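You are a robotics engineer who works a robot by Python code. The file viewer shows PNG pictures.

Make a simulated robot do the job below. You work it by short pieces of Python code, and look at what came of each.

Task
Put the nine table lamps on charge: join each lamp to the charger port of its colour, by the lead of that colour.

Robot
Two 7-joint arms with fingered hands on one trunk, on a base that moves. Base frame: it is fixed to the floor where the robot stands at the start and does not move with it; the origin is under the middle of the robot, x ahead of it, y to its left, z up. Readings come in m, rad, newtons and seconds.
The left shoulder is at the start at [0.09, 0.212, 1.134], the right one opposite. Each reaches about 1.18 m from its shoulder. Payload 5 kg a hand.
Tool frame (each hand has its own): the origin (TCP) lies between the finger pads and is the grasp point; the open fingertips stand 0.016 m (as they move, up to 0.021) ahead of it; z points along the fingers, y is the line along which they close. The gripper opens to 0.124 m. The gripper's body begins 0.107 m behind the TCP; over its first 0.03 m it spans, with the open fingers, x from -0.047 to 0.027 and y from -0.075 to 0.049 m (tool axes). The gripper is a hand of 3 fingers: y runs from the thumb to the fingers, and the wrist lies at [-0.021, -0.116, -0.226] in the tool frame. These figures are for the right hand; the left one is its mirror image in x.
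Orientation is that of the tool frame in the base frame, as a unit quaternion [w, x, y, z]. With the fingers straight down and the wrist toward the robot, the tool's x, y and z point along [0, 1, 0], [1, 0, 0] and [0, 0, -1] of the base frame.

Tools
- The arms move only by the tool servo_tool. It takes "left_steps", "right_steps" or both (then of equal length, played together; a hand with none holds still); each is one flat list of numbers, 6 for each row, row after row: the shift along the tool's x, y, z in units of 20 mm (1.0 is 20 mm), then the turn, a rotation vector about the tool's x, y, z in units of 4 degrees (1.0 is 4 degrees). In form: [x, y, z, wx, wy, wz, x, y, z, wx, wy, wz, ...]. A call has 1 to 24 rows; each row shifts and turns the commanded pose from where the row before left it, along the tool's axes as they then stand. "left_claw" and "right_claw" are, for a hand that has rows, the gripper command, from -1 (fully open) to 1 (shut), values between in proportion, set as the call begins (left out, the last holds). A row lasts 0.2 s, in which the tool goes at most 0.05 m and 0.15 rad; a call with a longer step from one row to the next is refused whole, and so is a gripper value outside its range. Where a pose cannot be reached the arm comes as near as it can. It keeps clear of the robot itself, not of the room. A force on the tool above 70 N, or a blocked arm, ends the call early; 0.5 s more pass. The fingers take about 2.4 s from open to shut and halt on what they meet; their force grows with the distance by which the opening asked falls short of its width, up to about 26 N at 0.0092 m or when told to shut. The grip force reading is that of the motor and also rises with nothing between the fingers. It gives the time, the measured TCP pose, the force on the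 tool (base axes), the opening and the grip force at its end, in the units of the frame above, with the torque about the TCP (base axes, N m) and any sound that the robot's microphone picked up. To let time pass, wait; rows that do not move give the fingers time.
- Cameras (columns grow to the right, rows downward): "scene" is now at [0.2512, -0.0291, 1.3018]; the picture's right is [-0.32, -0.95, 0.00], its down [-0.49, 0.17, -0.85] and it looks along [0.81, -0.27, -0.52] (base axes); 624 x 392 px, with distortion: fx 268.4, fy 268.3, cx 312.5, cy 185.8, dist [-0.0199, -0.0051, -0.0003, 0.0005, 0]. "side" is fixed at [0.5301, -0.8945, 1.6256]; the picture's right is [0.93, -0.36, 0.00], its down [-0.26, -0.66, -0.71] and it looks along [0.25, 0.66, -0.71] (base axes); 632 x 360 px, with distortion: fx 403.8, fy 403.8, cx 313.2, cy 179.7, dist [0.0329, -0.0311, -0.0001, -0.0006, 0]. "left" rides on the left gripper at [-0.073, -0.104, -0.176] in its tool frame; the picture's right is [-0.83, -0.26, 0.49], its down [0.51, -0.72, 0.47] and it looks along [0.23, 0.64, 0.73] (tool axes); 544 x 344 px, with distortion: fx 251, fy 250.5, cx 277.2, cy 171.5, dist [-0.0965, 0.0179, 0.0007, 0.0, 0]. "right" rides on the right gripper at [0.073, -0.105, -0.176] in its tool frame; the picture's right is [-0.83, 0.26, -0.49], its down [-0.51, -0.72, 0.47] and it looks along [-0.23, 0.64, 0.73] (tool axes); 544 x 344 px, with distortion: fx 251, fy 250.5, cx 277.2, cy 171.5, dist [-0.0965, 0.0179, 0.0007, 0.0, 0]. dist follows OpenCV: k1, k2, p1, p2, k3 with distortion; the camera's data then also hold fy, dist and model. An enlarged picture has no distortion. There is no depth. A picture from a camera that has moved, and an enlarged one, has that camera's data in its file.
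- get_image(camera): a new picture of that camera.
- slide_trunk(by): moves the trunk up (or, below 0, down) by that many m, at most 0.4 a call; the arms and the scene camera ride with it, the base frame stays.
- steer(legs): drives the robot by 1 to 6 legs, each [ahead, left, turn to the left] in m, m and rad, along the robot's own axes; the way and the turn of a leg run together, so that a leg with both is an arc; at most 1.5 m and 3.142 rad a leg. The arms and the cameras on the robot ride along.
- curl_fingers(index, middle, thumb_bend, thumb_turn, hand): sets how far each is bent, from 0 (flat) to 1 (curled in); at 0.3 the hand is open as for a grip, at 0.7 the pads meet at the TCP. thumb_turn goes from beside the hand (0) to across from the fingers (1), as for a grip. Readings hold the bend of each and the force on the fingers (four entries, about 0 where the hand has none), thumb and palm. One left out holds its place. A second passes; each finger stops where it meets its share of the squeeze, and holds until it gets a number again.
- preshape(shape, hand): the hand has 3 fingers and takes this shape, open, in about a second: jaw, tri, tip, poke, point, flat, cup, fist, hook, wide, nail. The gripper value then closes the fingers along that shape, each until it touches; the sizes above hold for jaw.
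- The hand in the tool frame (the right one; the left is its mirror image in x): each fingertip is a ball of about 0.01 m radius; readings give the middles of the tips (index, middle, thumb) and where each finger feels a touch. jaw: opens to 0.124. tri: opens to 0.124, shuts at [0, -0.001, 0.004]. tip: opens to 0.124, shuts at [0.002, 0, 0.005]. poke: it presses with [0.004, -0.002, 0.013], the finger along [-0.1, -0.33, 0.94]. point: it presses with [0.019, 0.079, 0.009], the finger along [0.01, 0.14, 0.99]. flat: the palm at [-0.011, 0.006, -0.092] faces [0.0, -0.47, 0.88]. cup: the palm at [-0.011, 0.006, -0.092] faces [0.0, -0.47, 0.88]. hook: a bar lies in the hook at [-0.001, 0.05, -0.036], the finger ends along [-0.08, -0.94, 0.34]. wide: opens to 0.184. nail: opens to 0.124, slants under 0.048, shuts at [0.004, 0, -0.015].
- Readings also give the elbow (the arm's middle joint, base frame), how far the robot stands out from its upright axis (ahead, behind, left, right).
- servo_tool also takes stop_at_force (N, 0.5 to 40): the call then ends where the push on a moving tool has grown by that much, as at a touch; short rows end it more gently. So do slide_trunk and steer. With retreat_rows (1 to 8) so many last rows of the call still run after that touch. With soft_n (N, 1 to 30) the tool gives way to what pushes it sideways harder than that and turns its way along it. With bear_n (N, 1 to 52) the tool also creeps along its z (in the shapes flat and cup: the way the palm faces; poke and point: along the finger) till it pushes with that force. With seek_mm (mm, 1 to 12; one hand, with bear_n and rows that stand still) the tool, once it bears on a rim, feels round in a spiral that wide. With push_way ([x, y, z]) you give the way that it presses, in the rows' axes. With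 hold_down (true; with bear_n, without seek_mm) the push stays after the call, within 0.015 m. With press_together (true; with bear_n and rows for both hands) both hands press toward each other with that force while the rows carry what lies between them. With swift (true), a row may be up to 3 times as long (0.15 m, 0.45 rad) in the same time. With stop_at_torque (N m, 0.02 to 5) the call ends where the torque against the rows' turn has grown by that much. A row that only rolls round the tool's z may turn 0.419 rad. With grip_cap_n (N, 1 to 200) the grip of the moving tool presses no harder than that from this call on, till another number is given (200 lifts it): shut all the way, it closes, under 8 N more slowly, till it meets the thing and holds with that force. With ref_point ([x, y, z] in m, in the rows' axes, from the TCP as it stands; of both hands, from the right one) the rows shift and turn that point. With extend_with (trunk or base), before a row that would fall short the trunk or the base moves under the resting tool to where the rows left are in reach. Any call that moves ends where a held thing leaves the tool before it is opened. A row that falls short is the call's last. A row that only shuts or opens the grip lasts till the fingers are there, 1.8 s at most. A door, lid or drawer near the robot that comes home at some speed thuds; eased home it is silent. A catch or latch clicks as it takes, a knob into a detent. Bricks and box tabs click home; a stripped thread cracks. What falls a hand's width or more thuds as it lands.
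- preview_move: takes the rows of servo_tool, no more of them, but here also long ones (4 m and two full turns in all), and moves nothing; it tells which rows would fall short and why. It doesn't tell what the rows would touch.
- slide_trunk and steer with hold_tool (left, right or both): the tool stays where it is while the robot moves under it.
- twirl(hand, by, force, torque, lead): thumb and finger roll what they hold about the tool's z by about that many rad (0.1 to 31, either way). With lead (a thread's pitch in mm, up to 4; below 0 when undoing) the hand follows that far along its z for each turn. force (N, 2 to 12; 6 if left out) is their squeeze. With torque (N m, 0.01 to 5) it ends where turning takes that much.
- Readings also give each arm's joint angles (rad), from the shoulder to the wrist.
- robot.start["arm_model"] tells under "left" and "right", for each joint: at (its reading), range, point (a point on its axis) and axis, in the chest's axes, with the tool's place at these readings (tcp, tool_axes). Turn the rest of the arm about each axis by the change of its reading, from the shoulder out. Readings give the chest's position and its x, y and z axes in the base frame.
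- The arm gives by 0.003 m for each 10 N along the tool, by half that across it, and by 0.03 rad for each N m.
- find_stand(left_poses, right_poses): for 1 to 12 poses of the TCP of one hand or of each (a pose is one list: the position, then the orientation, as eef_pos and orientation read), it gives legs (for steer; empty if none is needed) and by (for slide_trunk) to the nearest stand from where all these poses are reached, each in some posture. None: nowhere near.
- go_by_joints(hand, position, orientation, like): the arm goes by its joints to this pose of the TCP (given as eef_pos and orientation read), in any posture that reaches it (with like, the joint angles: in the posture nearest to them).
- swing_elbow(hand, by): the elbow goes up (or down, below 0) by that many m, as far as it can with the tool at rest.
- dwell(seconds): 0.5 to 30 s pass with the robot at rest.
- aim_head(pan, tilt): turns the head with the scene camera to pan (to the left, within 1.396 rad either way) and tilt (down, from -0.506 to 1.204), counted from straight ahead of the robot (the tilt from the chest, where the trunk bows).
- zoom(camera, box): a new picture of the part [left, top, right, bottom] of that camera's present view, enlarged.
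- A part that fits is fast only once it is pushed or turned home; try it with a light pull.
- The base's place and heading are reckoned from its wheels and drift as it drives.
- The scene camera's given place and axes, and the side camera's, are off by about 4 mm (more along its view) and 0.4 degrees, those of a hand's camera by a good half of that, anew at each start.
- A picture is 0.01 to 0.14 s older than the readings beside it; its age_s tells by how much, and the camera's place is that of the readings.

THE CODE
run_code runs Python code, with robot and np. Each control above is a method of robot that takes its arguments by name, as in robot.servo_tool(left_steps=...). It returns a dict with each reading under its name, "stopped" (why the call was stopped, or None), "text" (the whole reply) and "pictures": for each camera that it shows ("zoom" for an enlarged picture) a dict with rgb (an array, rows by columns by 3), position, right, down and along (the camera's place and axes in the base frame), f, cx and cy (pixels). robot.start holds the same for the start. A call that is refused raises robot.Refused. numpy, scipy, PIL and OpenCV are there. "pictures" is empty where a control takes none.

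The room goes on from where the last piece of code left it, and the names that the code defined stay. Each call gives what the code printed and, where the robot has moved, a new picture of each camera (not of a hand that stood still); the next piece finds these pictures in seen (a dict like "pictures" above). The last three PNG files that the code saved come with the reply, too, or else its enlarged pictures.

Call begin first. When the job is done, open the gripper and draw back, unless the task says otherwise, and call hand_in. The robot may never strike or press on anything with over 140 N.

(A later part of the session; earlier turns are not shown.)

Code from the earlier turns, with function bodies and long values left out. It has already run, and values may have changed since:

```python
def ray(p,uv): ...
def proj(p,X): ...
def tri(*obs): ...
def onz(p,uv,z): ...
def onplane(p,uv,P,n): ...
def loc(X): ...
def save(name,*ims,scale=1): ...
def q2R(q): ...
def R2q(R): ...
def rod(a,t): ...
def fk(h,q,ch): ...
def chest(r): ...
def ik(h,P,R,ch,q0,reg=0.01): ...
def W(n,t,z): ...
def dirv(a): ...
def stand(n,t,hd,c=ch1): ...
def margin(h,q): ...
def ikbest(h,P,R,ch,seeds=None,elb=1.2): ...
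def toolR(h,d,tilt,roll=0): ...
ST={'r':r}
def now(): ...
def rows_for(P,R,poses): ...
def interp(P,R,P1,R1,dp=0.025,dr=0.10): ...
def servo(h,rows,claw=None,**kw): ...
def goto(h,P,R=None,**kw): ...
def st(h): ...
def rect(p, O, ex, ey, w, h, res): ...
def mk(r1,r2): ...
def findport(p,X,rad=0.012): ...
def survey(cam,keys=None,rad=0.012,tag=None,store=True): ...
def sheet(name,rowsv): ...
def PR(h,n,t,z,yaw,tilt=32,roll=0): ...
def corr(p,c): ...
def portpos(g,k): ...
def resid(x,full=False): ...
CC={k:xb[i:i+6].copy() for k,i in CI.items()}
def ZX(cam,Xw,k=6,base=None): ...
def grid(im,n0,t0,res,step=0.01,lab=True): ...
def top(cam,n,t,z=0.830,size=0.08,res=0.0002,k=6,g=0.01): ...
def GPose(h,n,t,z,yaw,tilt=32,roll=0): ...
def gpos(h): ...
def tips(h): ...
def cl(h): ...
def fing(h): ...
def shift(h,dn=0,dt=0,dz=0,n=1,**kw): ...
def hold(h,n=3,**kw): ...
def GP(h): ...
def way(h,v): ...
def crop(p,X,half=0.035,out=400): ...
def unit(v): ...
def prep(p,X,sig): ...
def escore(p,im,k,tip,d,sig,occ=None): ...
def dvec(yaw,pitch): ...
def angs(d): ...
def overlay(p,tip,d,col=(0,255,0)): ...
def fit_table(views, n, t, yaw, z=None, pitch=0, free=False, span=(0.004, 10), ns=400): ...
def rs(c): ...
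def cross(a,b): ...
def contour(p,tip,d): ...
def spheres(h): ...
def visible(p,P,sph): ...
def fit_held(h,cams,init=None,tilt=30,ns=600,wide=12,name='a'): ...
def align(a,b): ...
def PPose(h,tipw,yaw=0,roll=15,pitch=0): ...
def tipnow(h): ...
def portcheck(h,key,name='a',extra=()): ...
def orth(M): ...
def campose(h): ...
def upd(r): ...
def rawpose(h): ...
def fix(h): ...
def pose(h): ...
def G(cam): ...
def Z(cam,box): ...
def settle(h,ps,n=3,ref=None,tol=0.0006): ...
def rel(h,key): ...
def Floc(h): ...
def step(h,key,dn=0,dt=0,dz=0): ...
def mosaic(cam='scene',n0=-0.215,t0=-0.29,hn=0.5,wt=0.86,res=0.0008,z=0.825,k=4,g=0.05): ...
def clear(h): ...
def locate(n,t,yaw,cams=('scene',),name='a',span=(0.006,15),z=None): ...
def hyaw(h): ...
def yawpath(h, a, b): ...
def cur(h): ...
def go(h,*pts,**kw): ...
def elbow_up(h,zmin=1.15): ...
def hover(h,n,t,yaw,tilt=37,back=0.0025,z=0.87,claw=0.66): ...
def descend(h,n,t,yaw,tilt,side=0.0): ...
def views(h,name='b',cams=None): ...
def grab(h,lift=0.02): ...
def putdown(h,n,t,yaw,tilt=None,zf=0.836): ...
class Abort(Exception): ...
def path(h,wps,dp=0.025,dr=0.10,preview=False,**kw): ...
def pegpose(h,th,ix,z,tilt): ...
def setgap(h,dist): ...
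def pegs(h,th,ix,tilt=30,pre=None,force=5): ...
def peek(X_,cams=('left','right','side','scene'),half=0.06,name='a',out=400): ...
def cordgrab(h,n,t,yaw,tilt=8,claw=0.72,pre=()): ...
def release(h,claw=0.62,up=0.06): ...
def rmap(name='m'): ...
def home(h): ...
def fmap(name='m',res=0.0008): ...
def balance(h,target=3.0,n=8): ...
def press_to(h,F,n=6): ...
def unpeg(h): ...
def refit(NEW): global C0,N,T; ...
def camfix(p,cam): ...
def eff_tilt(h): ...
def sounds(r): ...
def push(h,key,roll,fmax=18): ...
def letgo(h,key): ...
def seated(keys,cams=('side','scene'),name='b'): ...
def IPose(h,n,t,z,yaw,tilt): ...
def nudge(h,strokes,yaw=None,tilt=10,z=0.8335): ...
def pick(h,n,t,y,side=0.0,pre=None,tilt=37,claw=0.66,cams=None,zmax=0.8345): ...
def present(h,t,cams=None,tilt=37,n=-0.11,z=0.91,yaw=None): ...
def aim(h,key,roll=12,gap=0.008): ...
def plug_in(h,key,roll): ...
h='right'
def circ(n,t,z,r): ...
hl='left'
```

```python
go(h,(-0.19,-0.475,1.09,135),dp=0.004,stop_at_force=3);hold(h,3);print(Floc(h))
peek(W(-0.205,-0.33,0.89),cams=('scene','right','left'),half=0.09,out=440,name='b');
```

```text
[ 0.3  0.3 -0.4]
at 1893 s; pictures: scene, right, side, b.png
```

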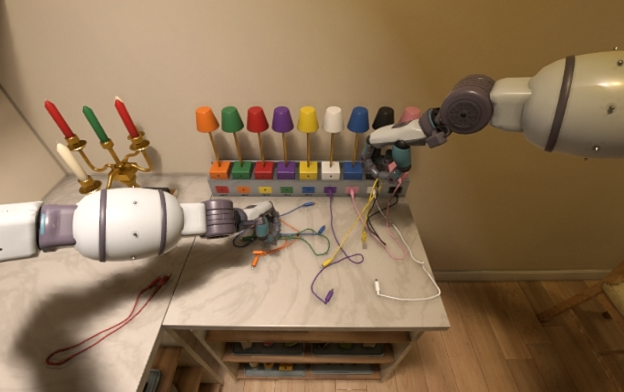

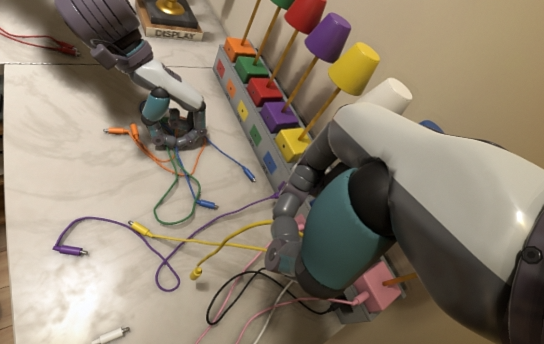

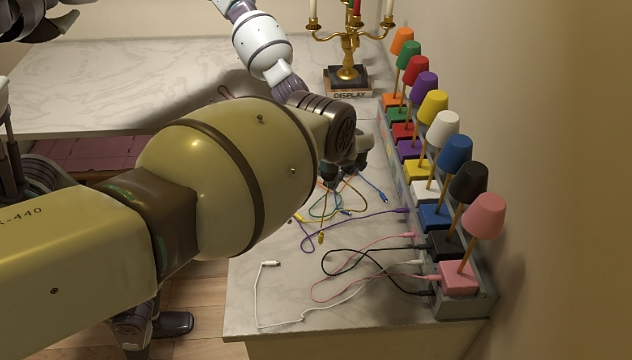

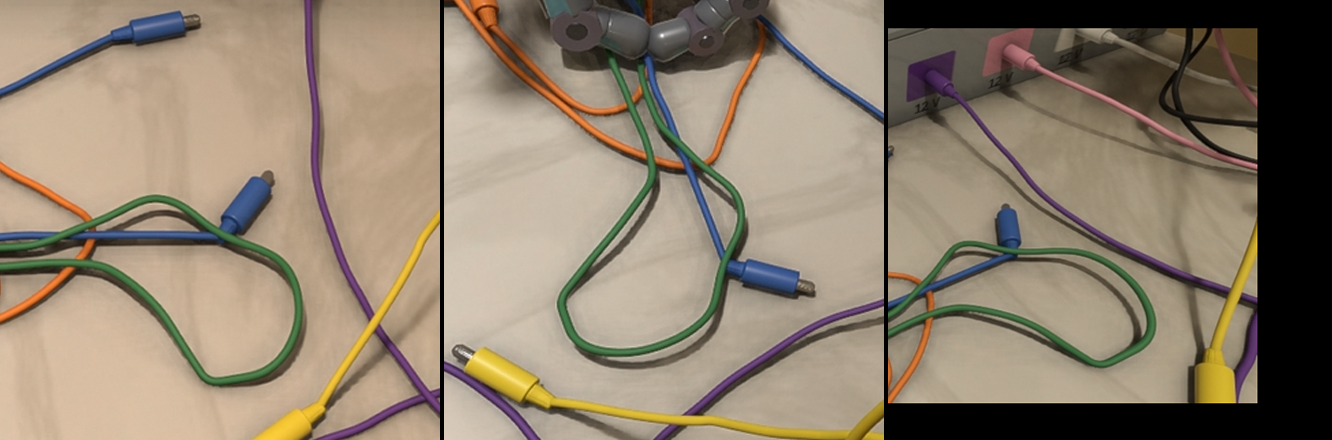

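```python
release(hl,claw=0.6,up=0.07);go(hl,(-0.22,-0.15,0.96,-95,22,0));home(hl)
go(h,(-0.21,-0.47,1.17,130),dp=0.008,stop_at_force=3);hold(h,3)
print(path(h,yawpath(h,cur(h),(-0.30,-0.06,1.17,120,15,0)),preview=True)[:600])
peek(W(-0.22,-0.42,0.95),cams=('scene','left'),half=0.18,out=440,name='b');
```

```text
every row is in reach
right fingertips at the last pose, as now bent (base frame): [[0.802, 0.022, 1.17], [0.8, -0.012, 1.22], [0.788, 0.016, 1.171]]
at 1911 s; pictures: scene, right, left, side, b.png
```

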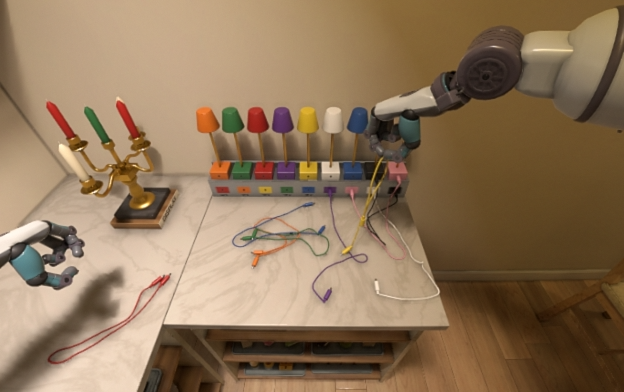

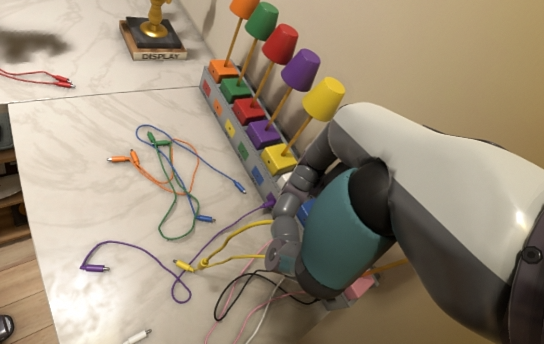

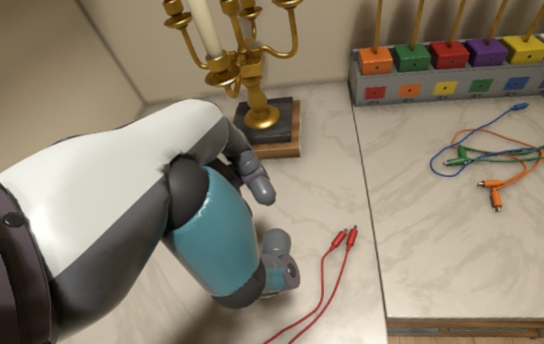

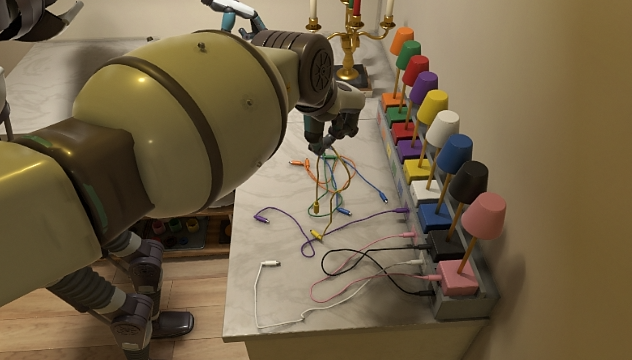

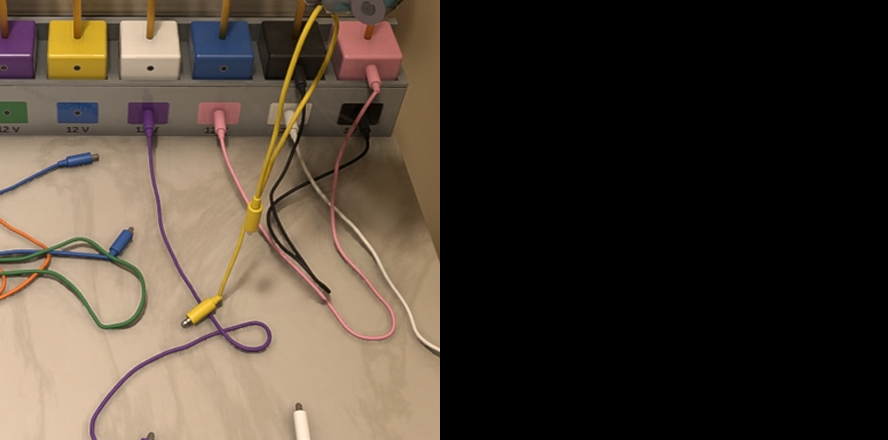

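```python
go(h,(-0.22,-0.46,1.22,130),dp=0.008);hold(h,3)
go(h,(-0.27,-0.28,1.22,120,10),(-0.33,-0.06,1.21,110,10),dp=0.01);upd(robot.dwell(seconds=2));st(h);print(cl(h))
peek(W(-0.35,-0.03,0.95),cams=('scene','left','right'),half=0.18,out=420,name='b');
```

```text
right tcp [-0.3281 -0.0617  1.1946] q [ 2.29  0.18 -1.83  2.05  1.2  -1.07  1.78] elb [-0.37 -0.58  1.55] F [0.1, -0.8, -0.3] open 0.0 ff 26.1 chest z 1.3506
{'table': 0.499, 'lamps': 0.401, 'candles': 0.352, 'shelf': 0.505}
at 1926 s; pictures: scene, right, side, b.png
```

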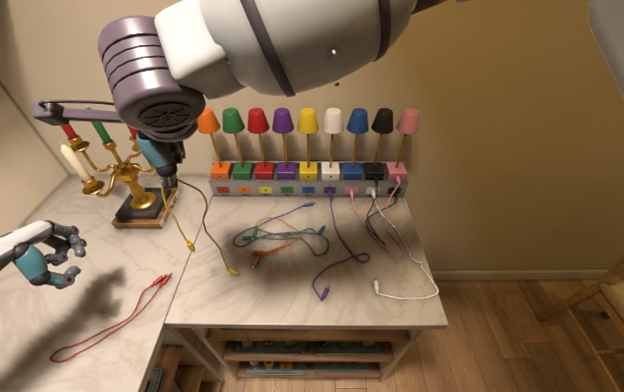

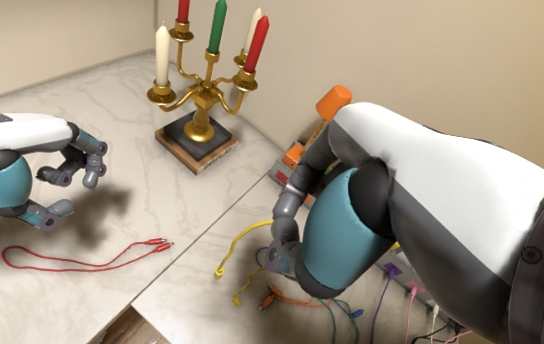

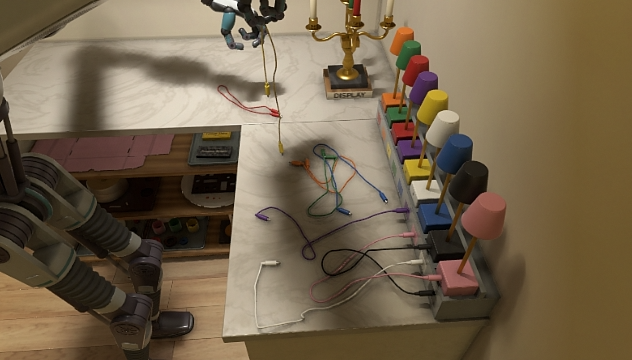

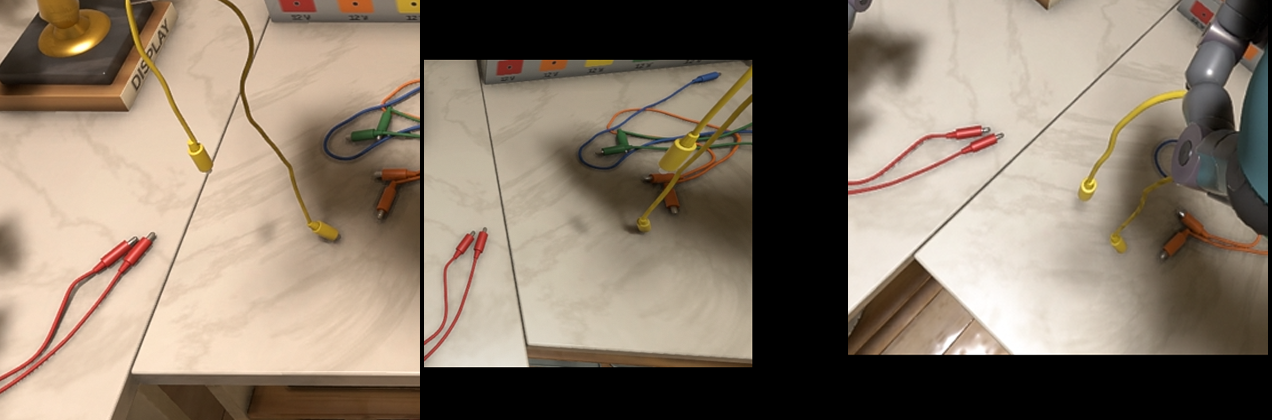

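```python
go(hl,(-0.42,0.27,1.03,-70,20,0))
go(h,(-0.36,0.05,1.23,100,10),dp=0.008);upd(robot.dwell(seconds=2))
go(h,(-0.36,0.02,1.17,100,10),(-0.36,-0.06,1.09,98,10),(-0.355,-0.12,1.0,96,10),dp=0.008);hold(h,3);st(h)
peek(W(-0.35,-0.03,0.88),cams=('scene','left','right'),half=0.18,out=420,name='b');
```

```text
right tcp [-0.3545 -0.1225  0.986 ] q [ 1.81  0.22 -1.9   2.16  0.69 -1.41  2.07] elb [-0.33 -0.6   1.32] F [0.4, 0.0, -0.2] open 0.0 ff 26.0 chest z 1.3492
at 1947 s; pictures: scene, right, left, side, b.png
```

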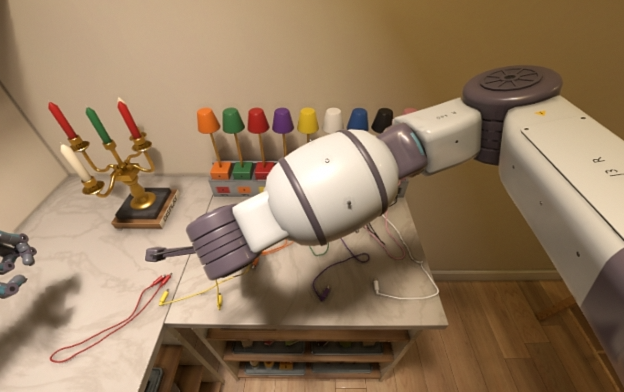

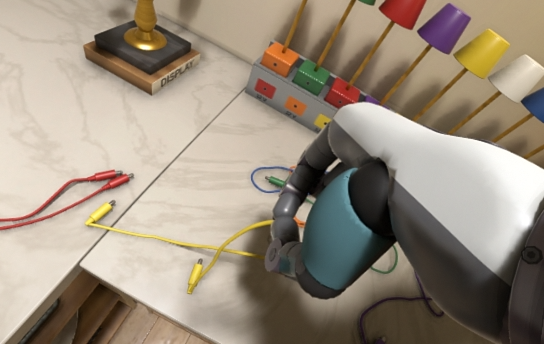

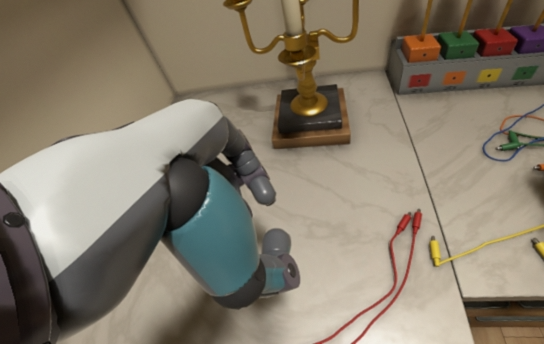

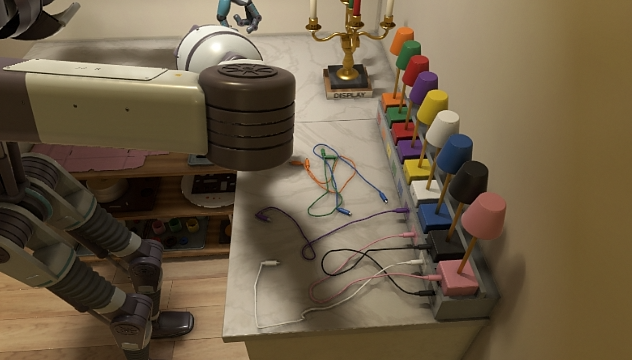

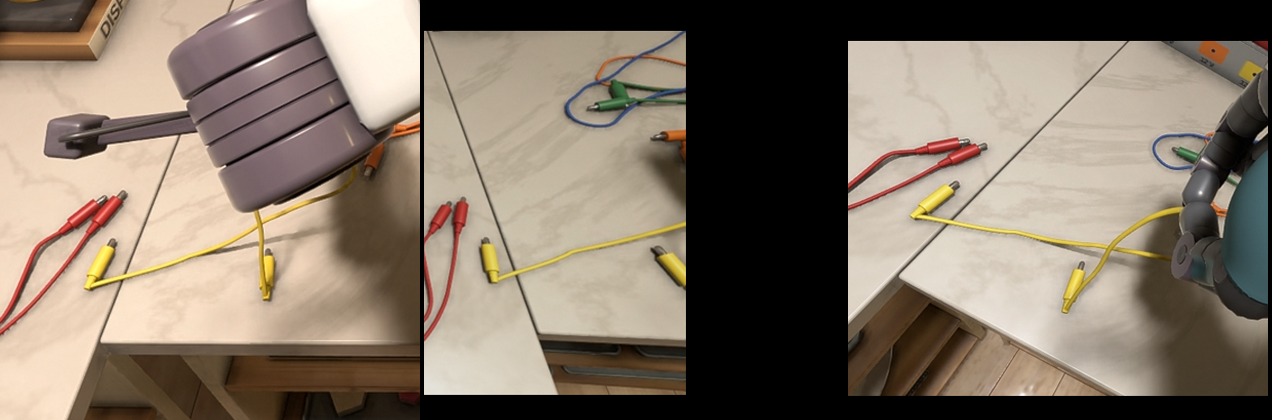

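```python
go(h,(-0.33,-0.18,0.93,92,10),(-0.325,-0.215,0.85,90,10),dp=0.008);hold(h,2)
peek(W(-0.35,-0.12,0.83),cams=('right','left'),half=0.16,out=420,name='b')
release(h);go(h,(-0.29,-0.35,0.97,85,15,0));home(h);home(hl);fmap();st(h)
```

```text
right tcp [-0.2883 -0.8207  1.064 ] q [ 2.07  1.76 -1.95  2.13  1.16 -0.79  0.99] elb [-0.85 -1.01  1.32] F [0.7, 0.8, 0.4] open 0.0252 ff 0.0 chest z 1.3497
at 1964 s; pictures: scene, right, left, side, b.png, m.png
```

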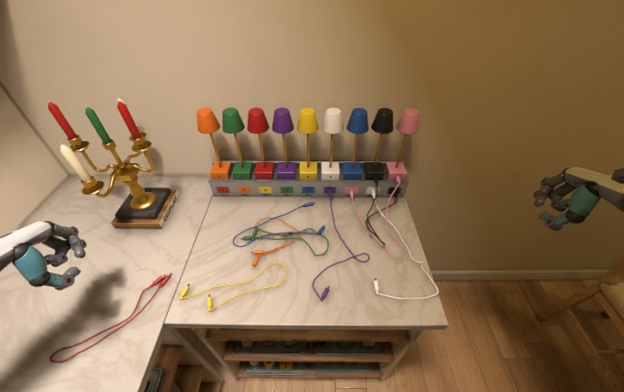

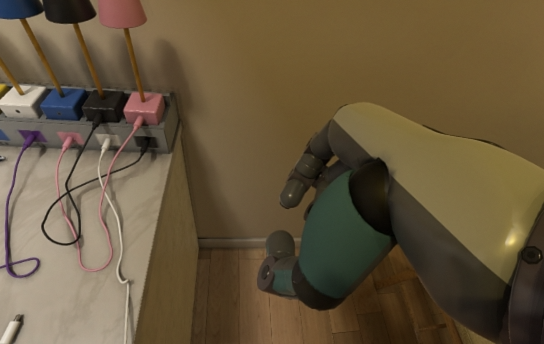

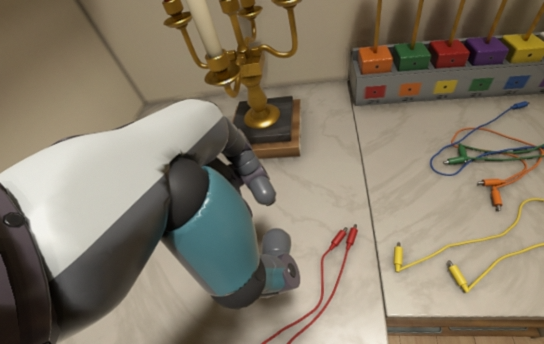

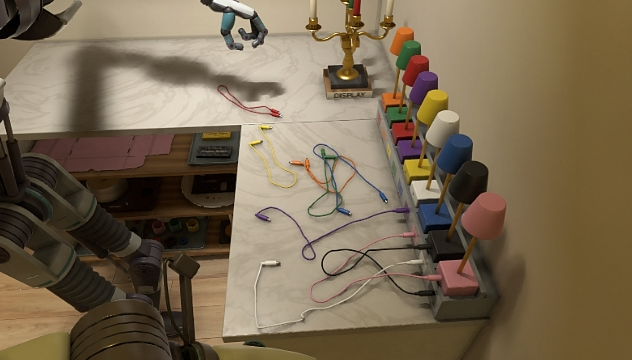

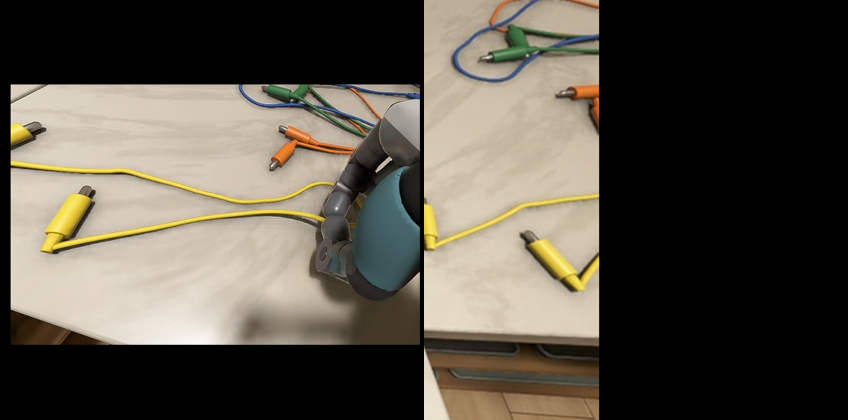

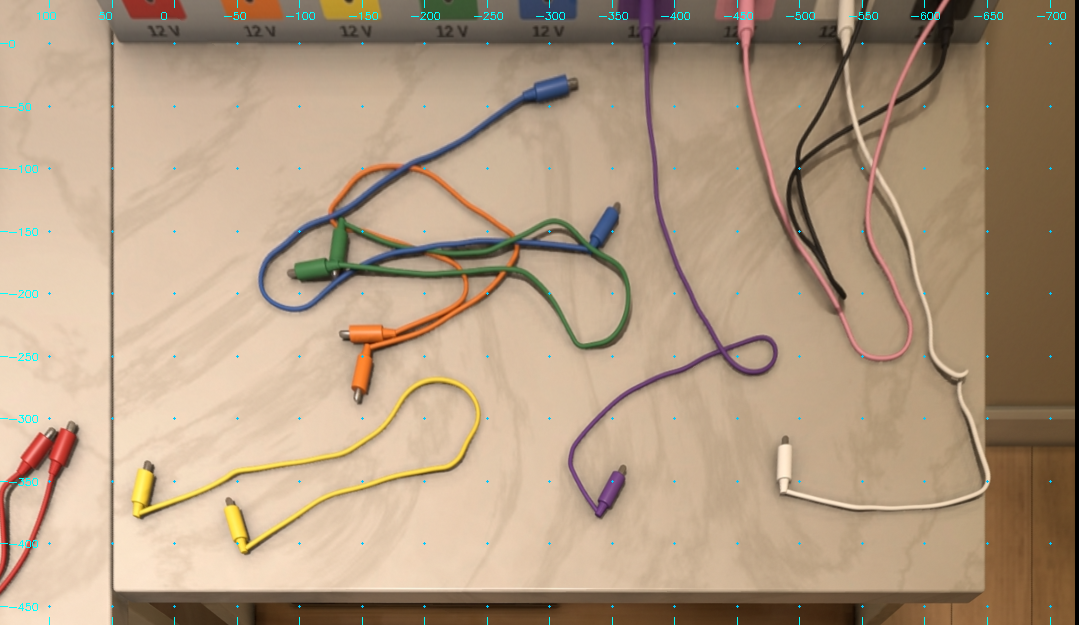

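```python
if ST['r']['right_elbow'][2]>1.25: upd(robot.swing_elbow(hand='right',by=-0.1))
cordgrab(h,-0.212,-0.3635,178,tilt=3,pre=[(-0.28,-0.55,1.0,110,10,0),(-0.23,-0.42,0.97,165,5,0)])
go(h,(-0.225,-0.36,0.87,175),(-0.27,-0.355,0.86,160),dp=0.006,dr=0.05,stop_at_force=3);hold(h,2);print(Floc(h))
save('m',mosaic(n0=-0.19,t0=-0.20,hn=0.32,wt=0.42,res=0.0005,k=5))
```

```text
STOPPED stopped in row 17 (right hand): the force on the tool changed by as much as was asked; the commanded pose now lies on the row's line, as far along as 
down at [-0.212  -0.3658  0.8294]
tips [0.0053, 0.0194, -0.0139] [0.0026, -0.0189, -0.0173] ff [2.5, 0.0, 0.0, 0.1, 0.0, 0.0] touch [[0.0102, 0.0134, -0.0048], None, None] open 0.0174 grip 0.1 F [0.01, 0.29, 2.04]
[-0.2  0.3  0.2]
at 1991 s; pictures: scene, right, side, a.png, m.png
```

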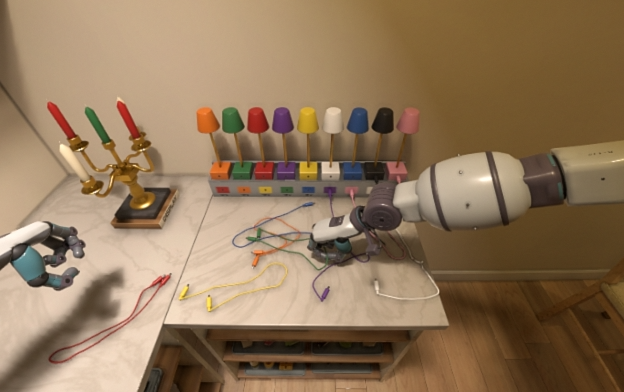

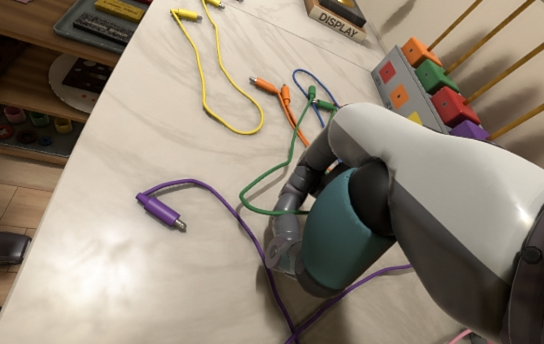

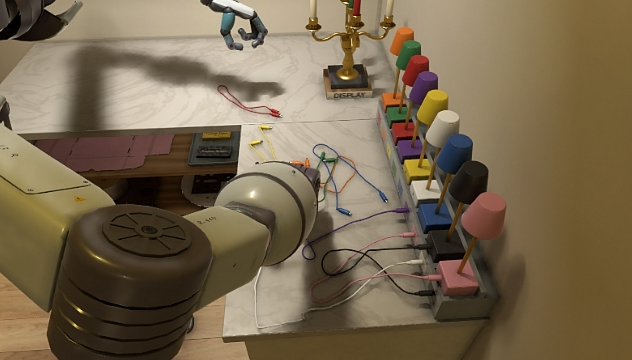

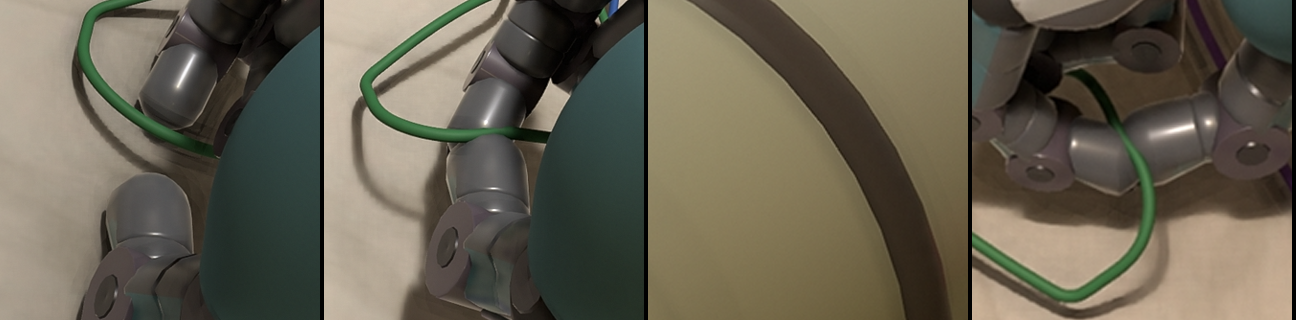

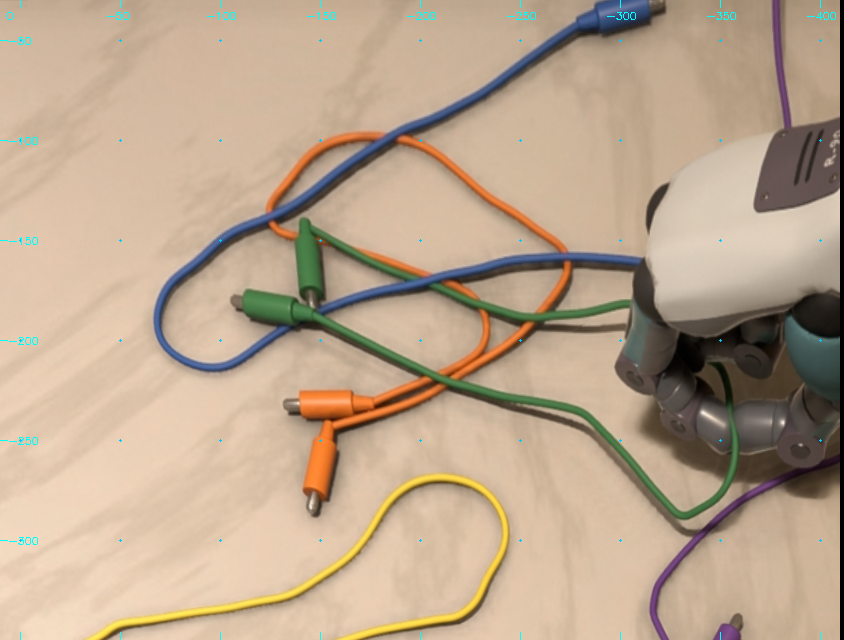

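```python
go(h,(-0.295,-0.40,0.87,160),dp=0.004,dr=0.05,stop_at_force=3);hold(h,2);print(Floc(h))
save('m',mosaic(n0=-0.19,t0=-0.20,hn=0.32,wt=0.42,res=0.0005,k=5))
```

```text
[ 0.3  0.1 -0.1]
at 1995 s; pictures: scene, right, side, m.png
```

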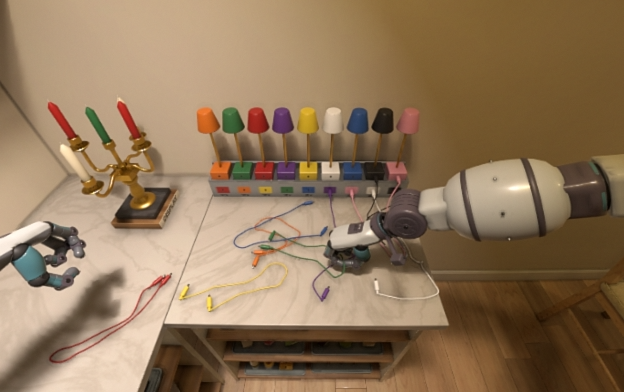

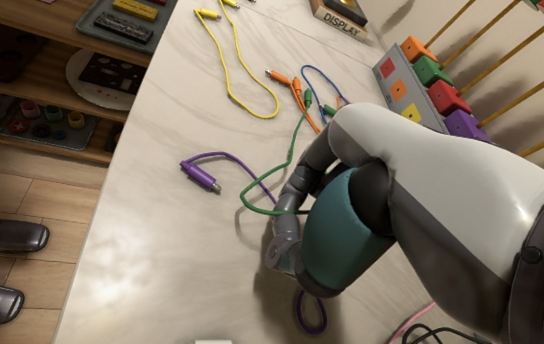

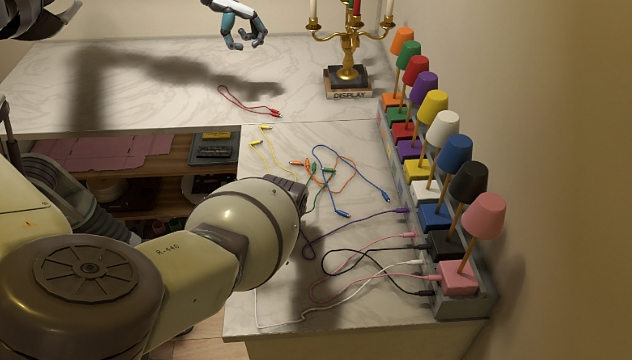

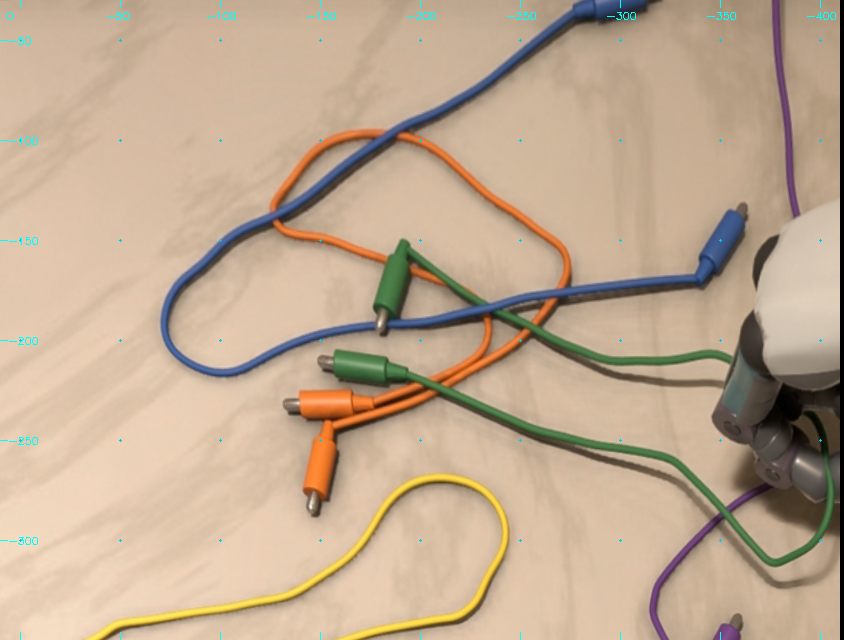

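```python
go(h,(-0.295,-0.40,0.85,160),dp=0.005)
cordgrab(hl,-0.158,-0.0895,-47,tilt=10,pre=[(-0.33,0.03,0.98,-60,15,0)])
go(hl,(-0.15,-0.10,0.92,-55),(-0.16,-0.13,1.0,-65,10),dp=0.006,stop_at_force=3);hold(hl,2);print(Floc(hl),cl(hl))
peek(W(-0.15,-0.24,0.86),cams=('scene','left','side'),half=0.15,out=440,name='b');
```

```text
STOPPED stopped in row 16 (left hand): the force on the tool changed by as much as was asked; the commanded pose now lies on the row's line, as far along as t
down at [-0.1579 -0.0912  0.8304]
tips [-0.0055, 0.0193, -0.0144] [-0.0029, -0.0187, -0.0165] ff [0.1, 0.1, 0.1, 0.0, 2.6, 0.0] touch [None, None, [0.0038, -0.0108, -0.0055]] open 0.0168 grip 0.0 F [0.83, 0.04, 2.69]
[-0.3 -0.5  0. ] {'table': 0.288, 'lamps': 0.207, 'candles': 0.157, 'shelf': 0.182}
at 2023 s; pictures: scene, right, left, side, a.png, b.png
```

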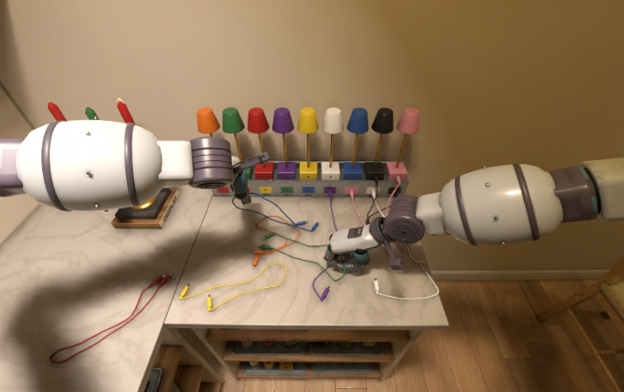

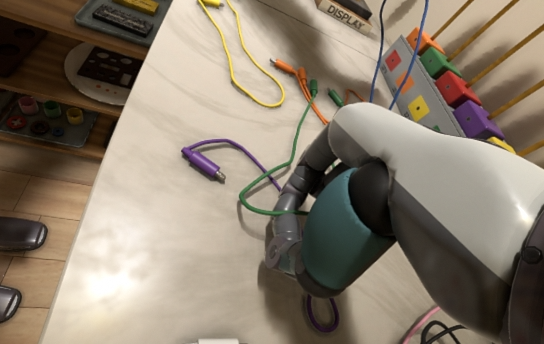

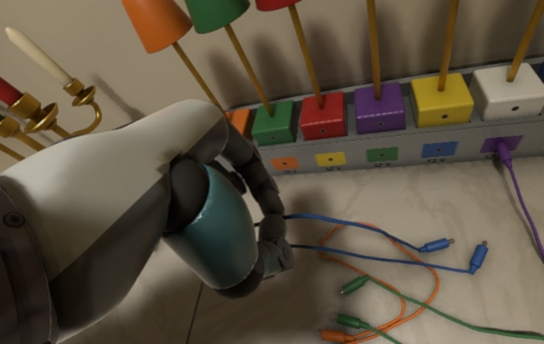

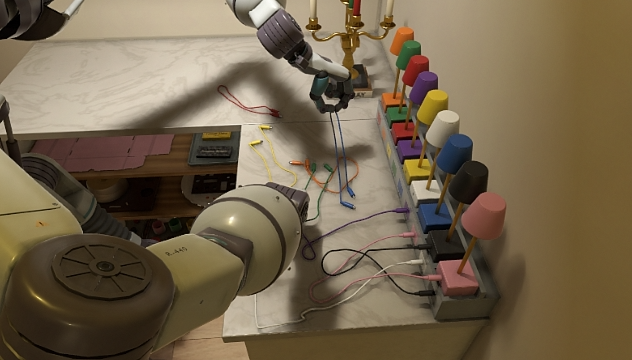

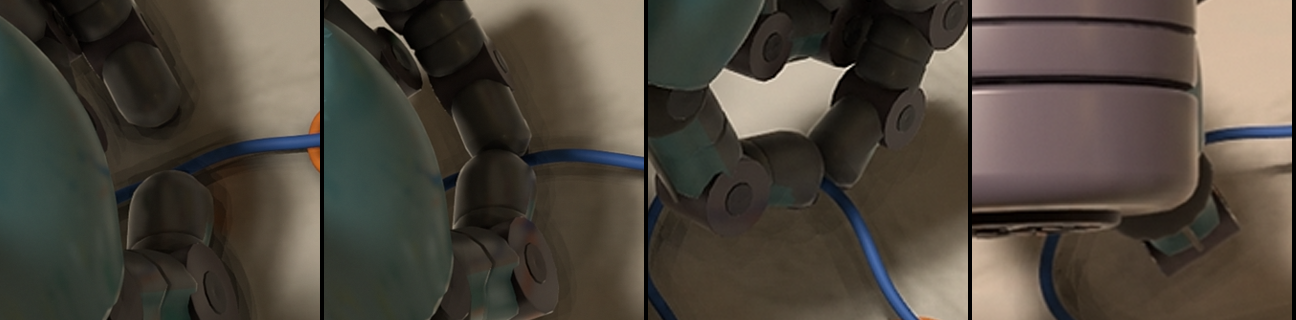

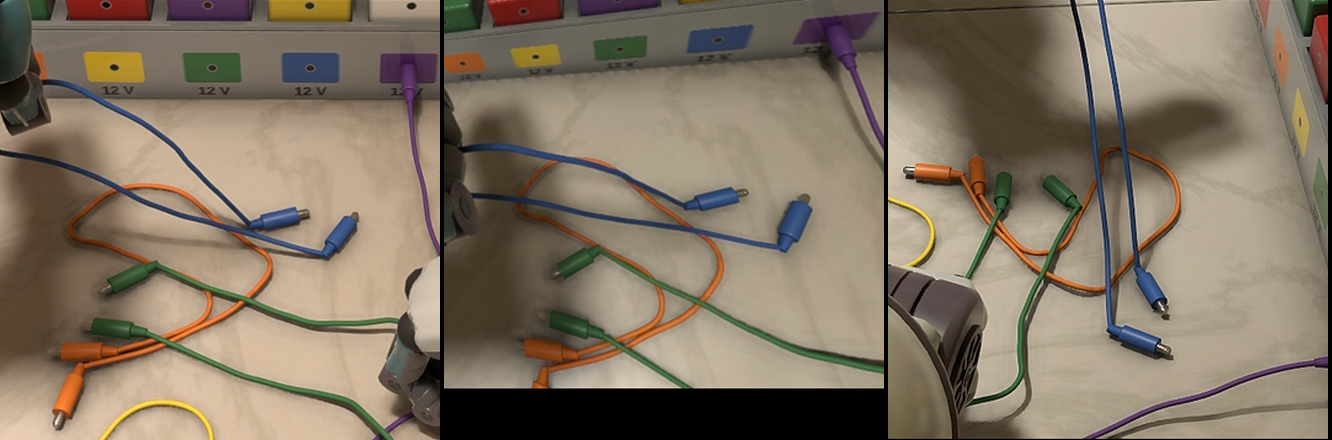

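```python
go(h,(-0.285,-0.385,0.845,160),dp=0.005);release(h,claw=0.55,up=0.07);go(h,(-0.28,-0.50,0.97,120,10,0));home(h)
go(hl,(-0.155,-0.07,0.93,-65,10),(-0.155,-0.02,0.845,-65,10),dp=0.007);hold(hl,1);print(cl(hl))
release(hl);home(hl);fmap()
```

```text
{'table': 0.134, 'lamps': 0.202, 'candles': 0.132, 'shelf': 0.197}
at 2047 s; pictures: scene, right, left, side, m.png
```

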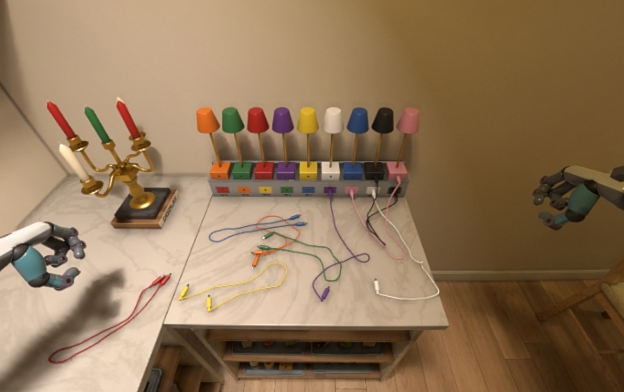

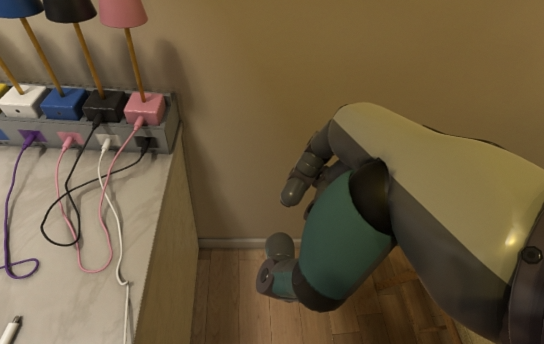

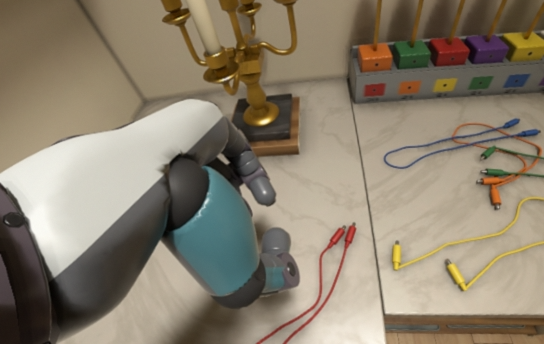

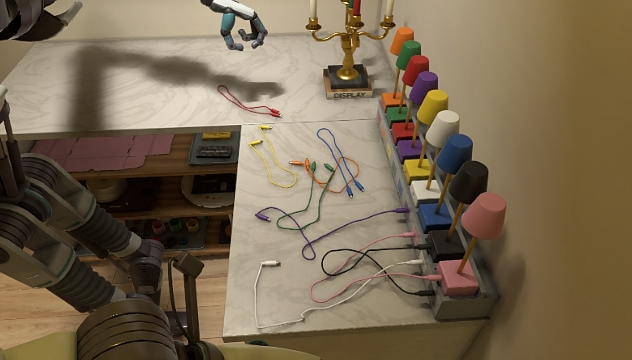

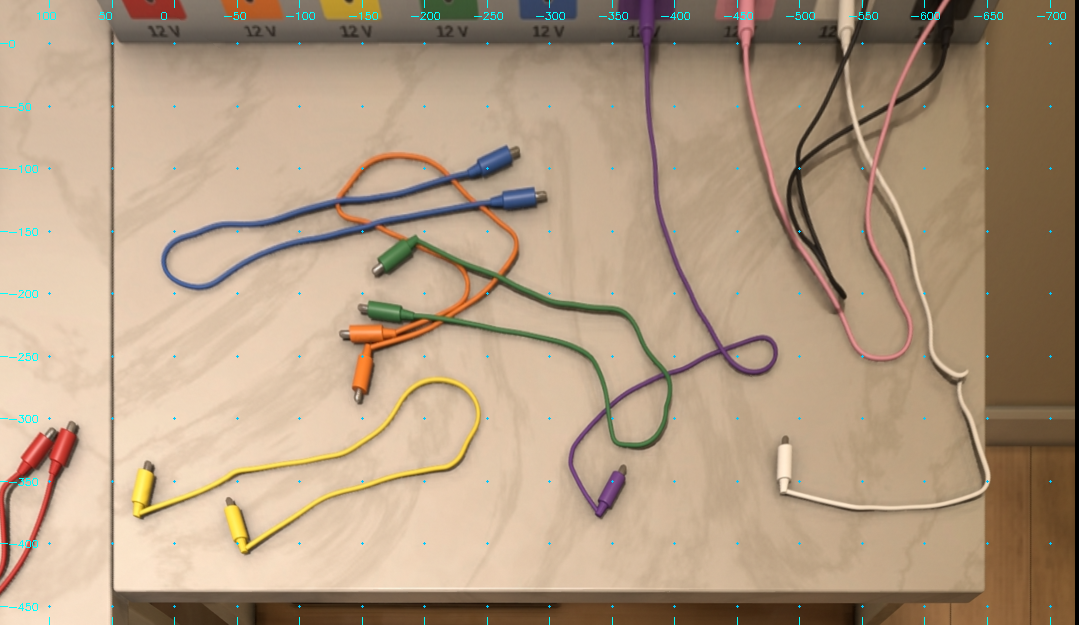

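```python
print({k:np.round(v,4) for k,v in CC.items()})
def pick(h,n,t,y,side=0.0,pre=None,tilt=37,claw=0.66,cams=None,zmax=0.8345,off=0.0,back=0.0025):
    n,t,y=locate(n,t,y,cams=cams or ('scene',),name='a')
    sg=1 if h=='right' else -1
    n,t,_=loc(W(n,t,0)+dirv(y+90*sg)*off)
    if pre:go(h,*pre)
    A=hover(h,n,t,y,tilt,claw=claw,back=back);z=descend(h,*A,side=side)
    ims=peek(W(*gpos(h)),cams=(h,),half=0.04,name=None,out=300)
    ok=False
    if z<zmax:
        ok=grab(h,0.03);ims+=peek(W(*gpos(h)),cams=(h,'scene'),half=0.04,name=None,out=300)
    else: print('TOO HIGH, not closed');ims+=peek(W(*gpos(h)),cams=('scene','side'),half=0.04,name=None,out=300)
    save('b',*ims);return ok
ok=pick(hl,-0.123,-0.277,-87,side=0.016,off=0.002,pre=[(-0.33,0.0,0.98,-80,25,0),(-0.2,-0.2,0.95,-87,35,0)],tilt=37);print(ok)
```

```text
{'right': array([-0.0027, -0.0038, -0.0006,  0.0015,  0.0061,  0.0033]), 'left': array([ 0.0007, -0.0007,  0.0005,  0.0019, -0.0001,  0.0013]), 'scene': array([-0.    ,  0.0023, -0.0025,  0.0022,  0.0029,  0.0019]), 'side': array([-0.001 , -0.0038, -0.0002, -0.0023,  0.0021, -0.0011])}
plug middle [-0.1263 -0.2757] yaw -83.4 score 50
left tcp [-0.1267 -0.2795  0.8552] q [ 1.45  0.78 -1.77  1.79  0.31 -0.57  2.06] elb [-0.47  0.2   1.2 ] F [0.5, -0.3, 0.3] open 0.0212 ff 0.0 chest z 1.3474
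{'table': 0.114, 'lamps': 0.175, 'candles': 0.149, 'shelf': 0.301}
STOPPED stopped in row 5 (left hand): the force on the tool changed by as much as was asked; the commanded pose now lies on the row's line, as far along as th
down at [-0.1444 -0.2765  0.837 ]
tips [-0.0047, 0.0201, -0.0132] [-0.0031, -0.0219, -0.0157] ff [0.1, 0.1, 0.0, 0.0, 0.0, 0.1] touch None open 0.0214 grip 0.1 F [-0.1, 0.2, 1.1]
TOO HIGH, not closed
False
at 2063 s; pictures: scene, left, side, a.png, b.png
```

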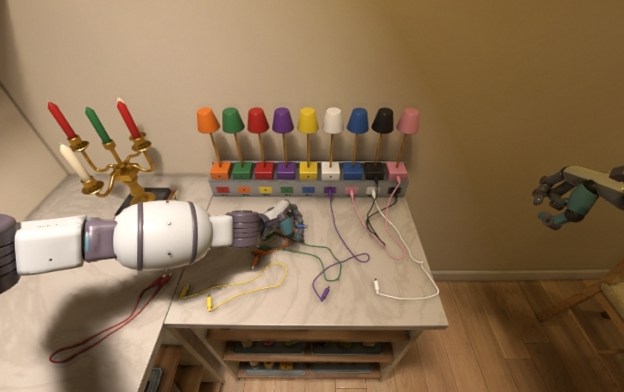

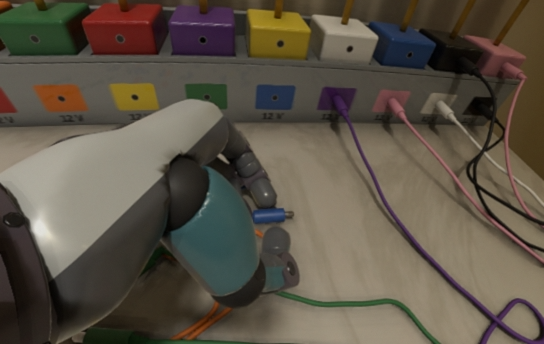

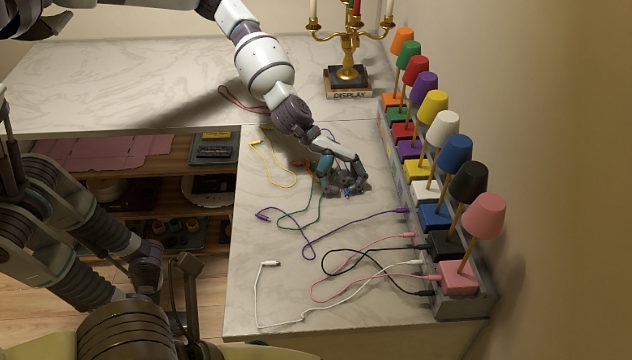

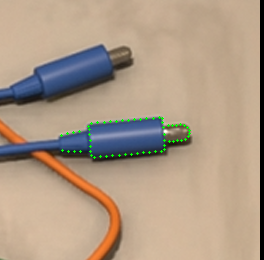

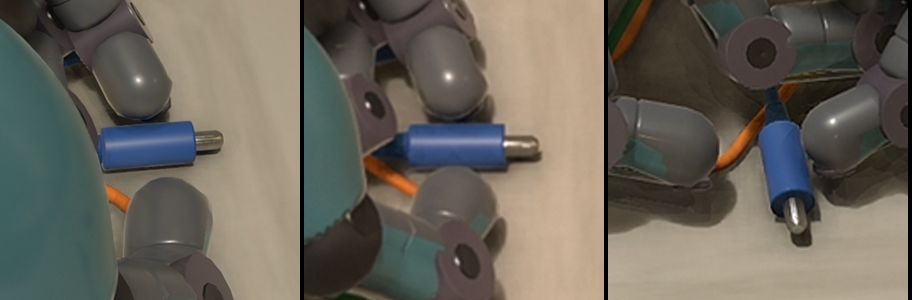

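```python
shift(hl,dz=0.003);shift(hl,dn=0.013,dt=-0.001,n=4)
r=shift(hl,dz=0.826-gpos(hl)[2],n=11,stop_at_force=3.5);hold(hl,2);print(gpos(hl));fing(hl)
peek(W(*gpos(hl)),cams=(hl,'scene','side'),half=0.05,out=400);
```

```text
STOPPED stopped in row 3 (left hand): the force on the tool changed by as much as was asked; the commanded pose now lies on the row's line, as far along as th
[-0.1323 -0.2772  0.8385]
tips [-0.0053, 0.0211, -0.0135] [-0.0031, -0.0219, -0.0157] ff [1.1, 0.0, 0.2, 0.0, 0.0, 0.1] touch [[0.0025, 0.0387, -0.0137], None, None] open 0.0222 grip 0.0 F [0.14, 0.39, 0.77]
at 2070 s; pictures: scene, left, side, a.png
```

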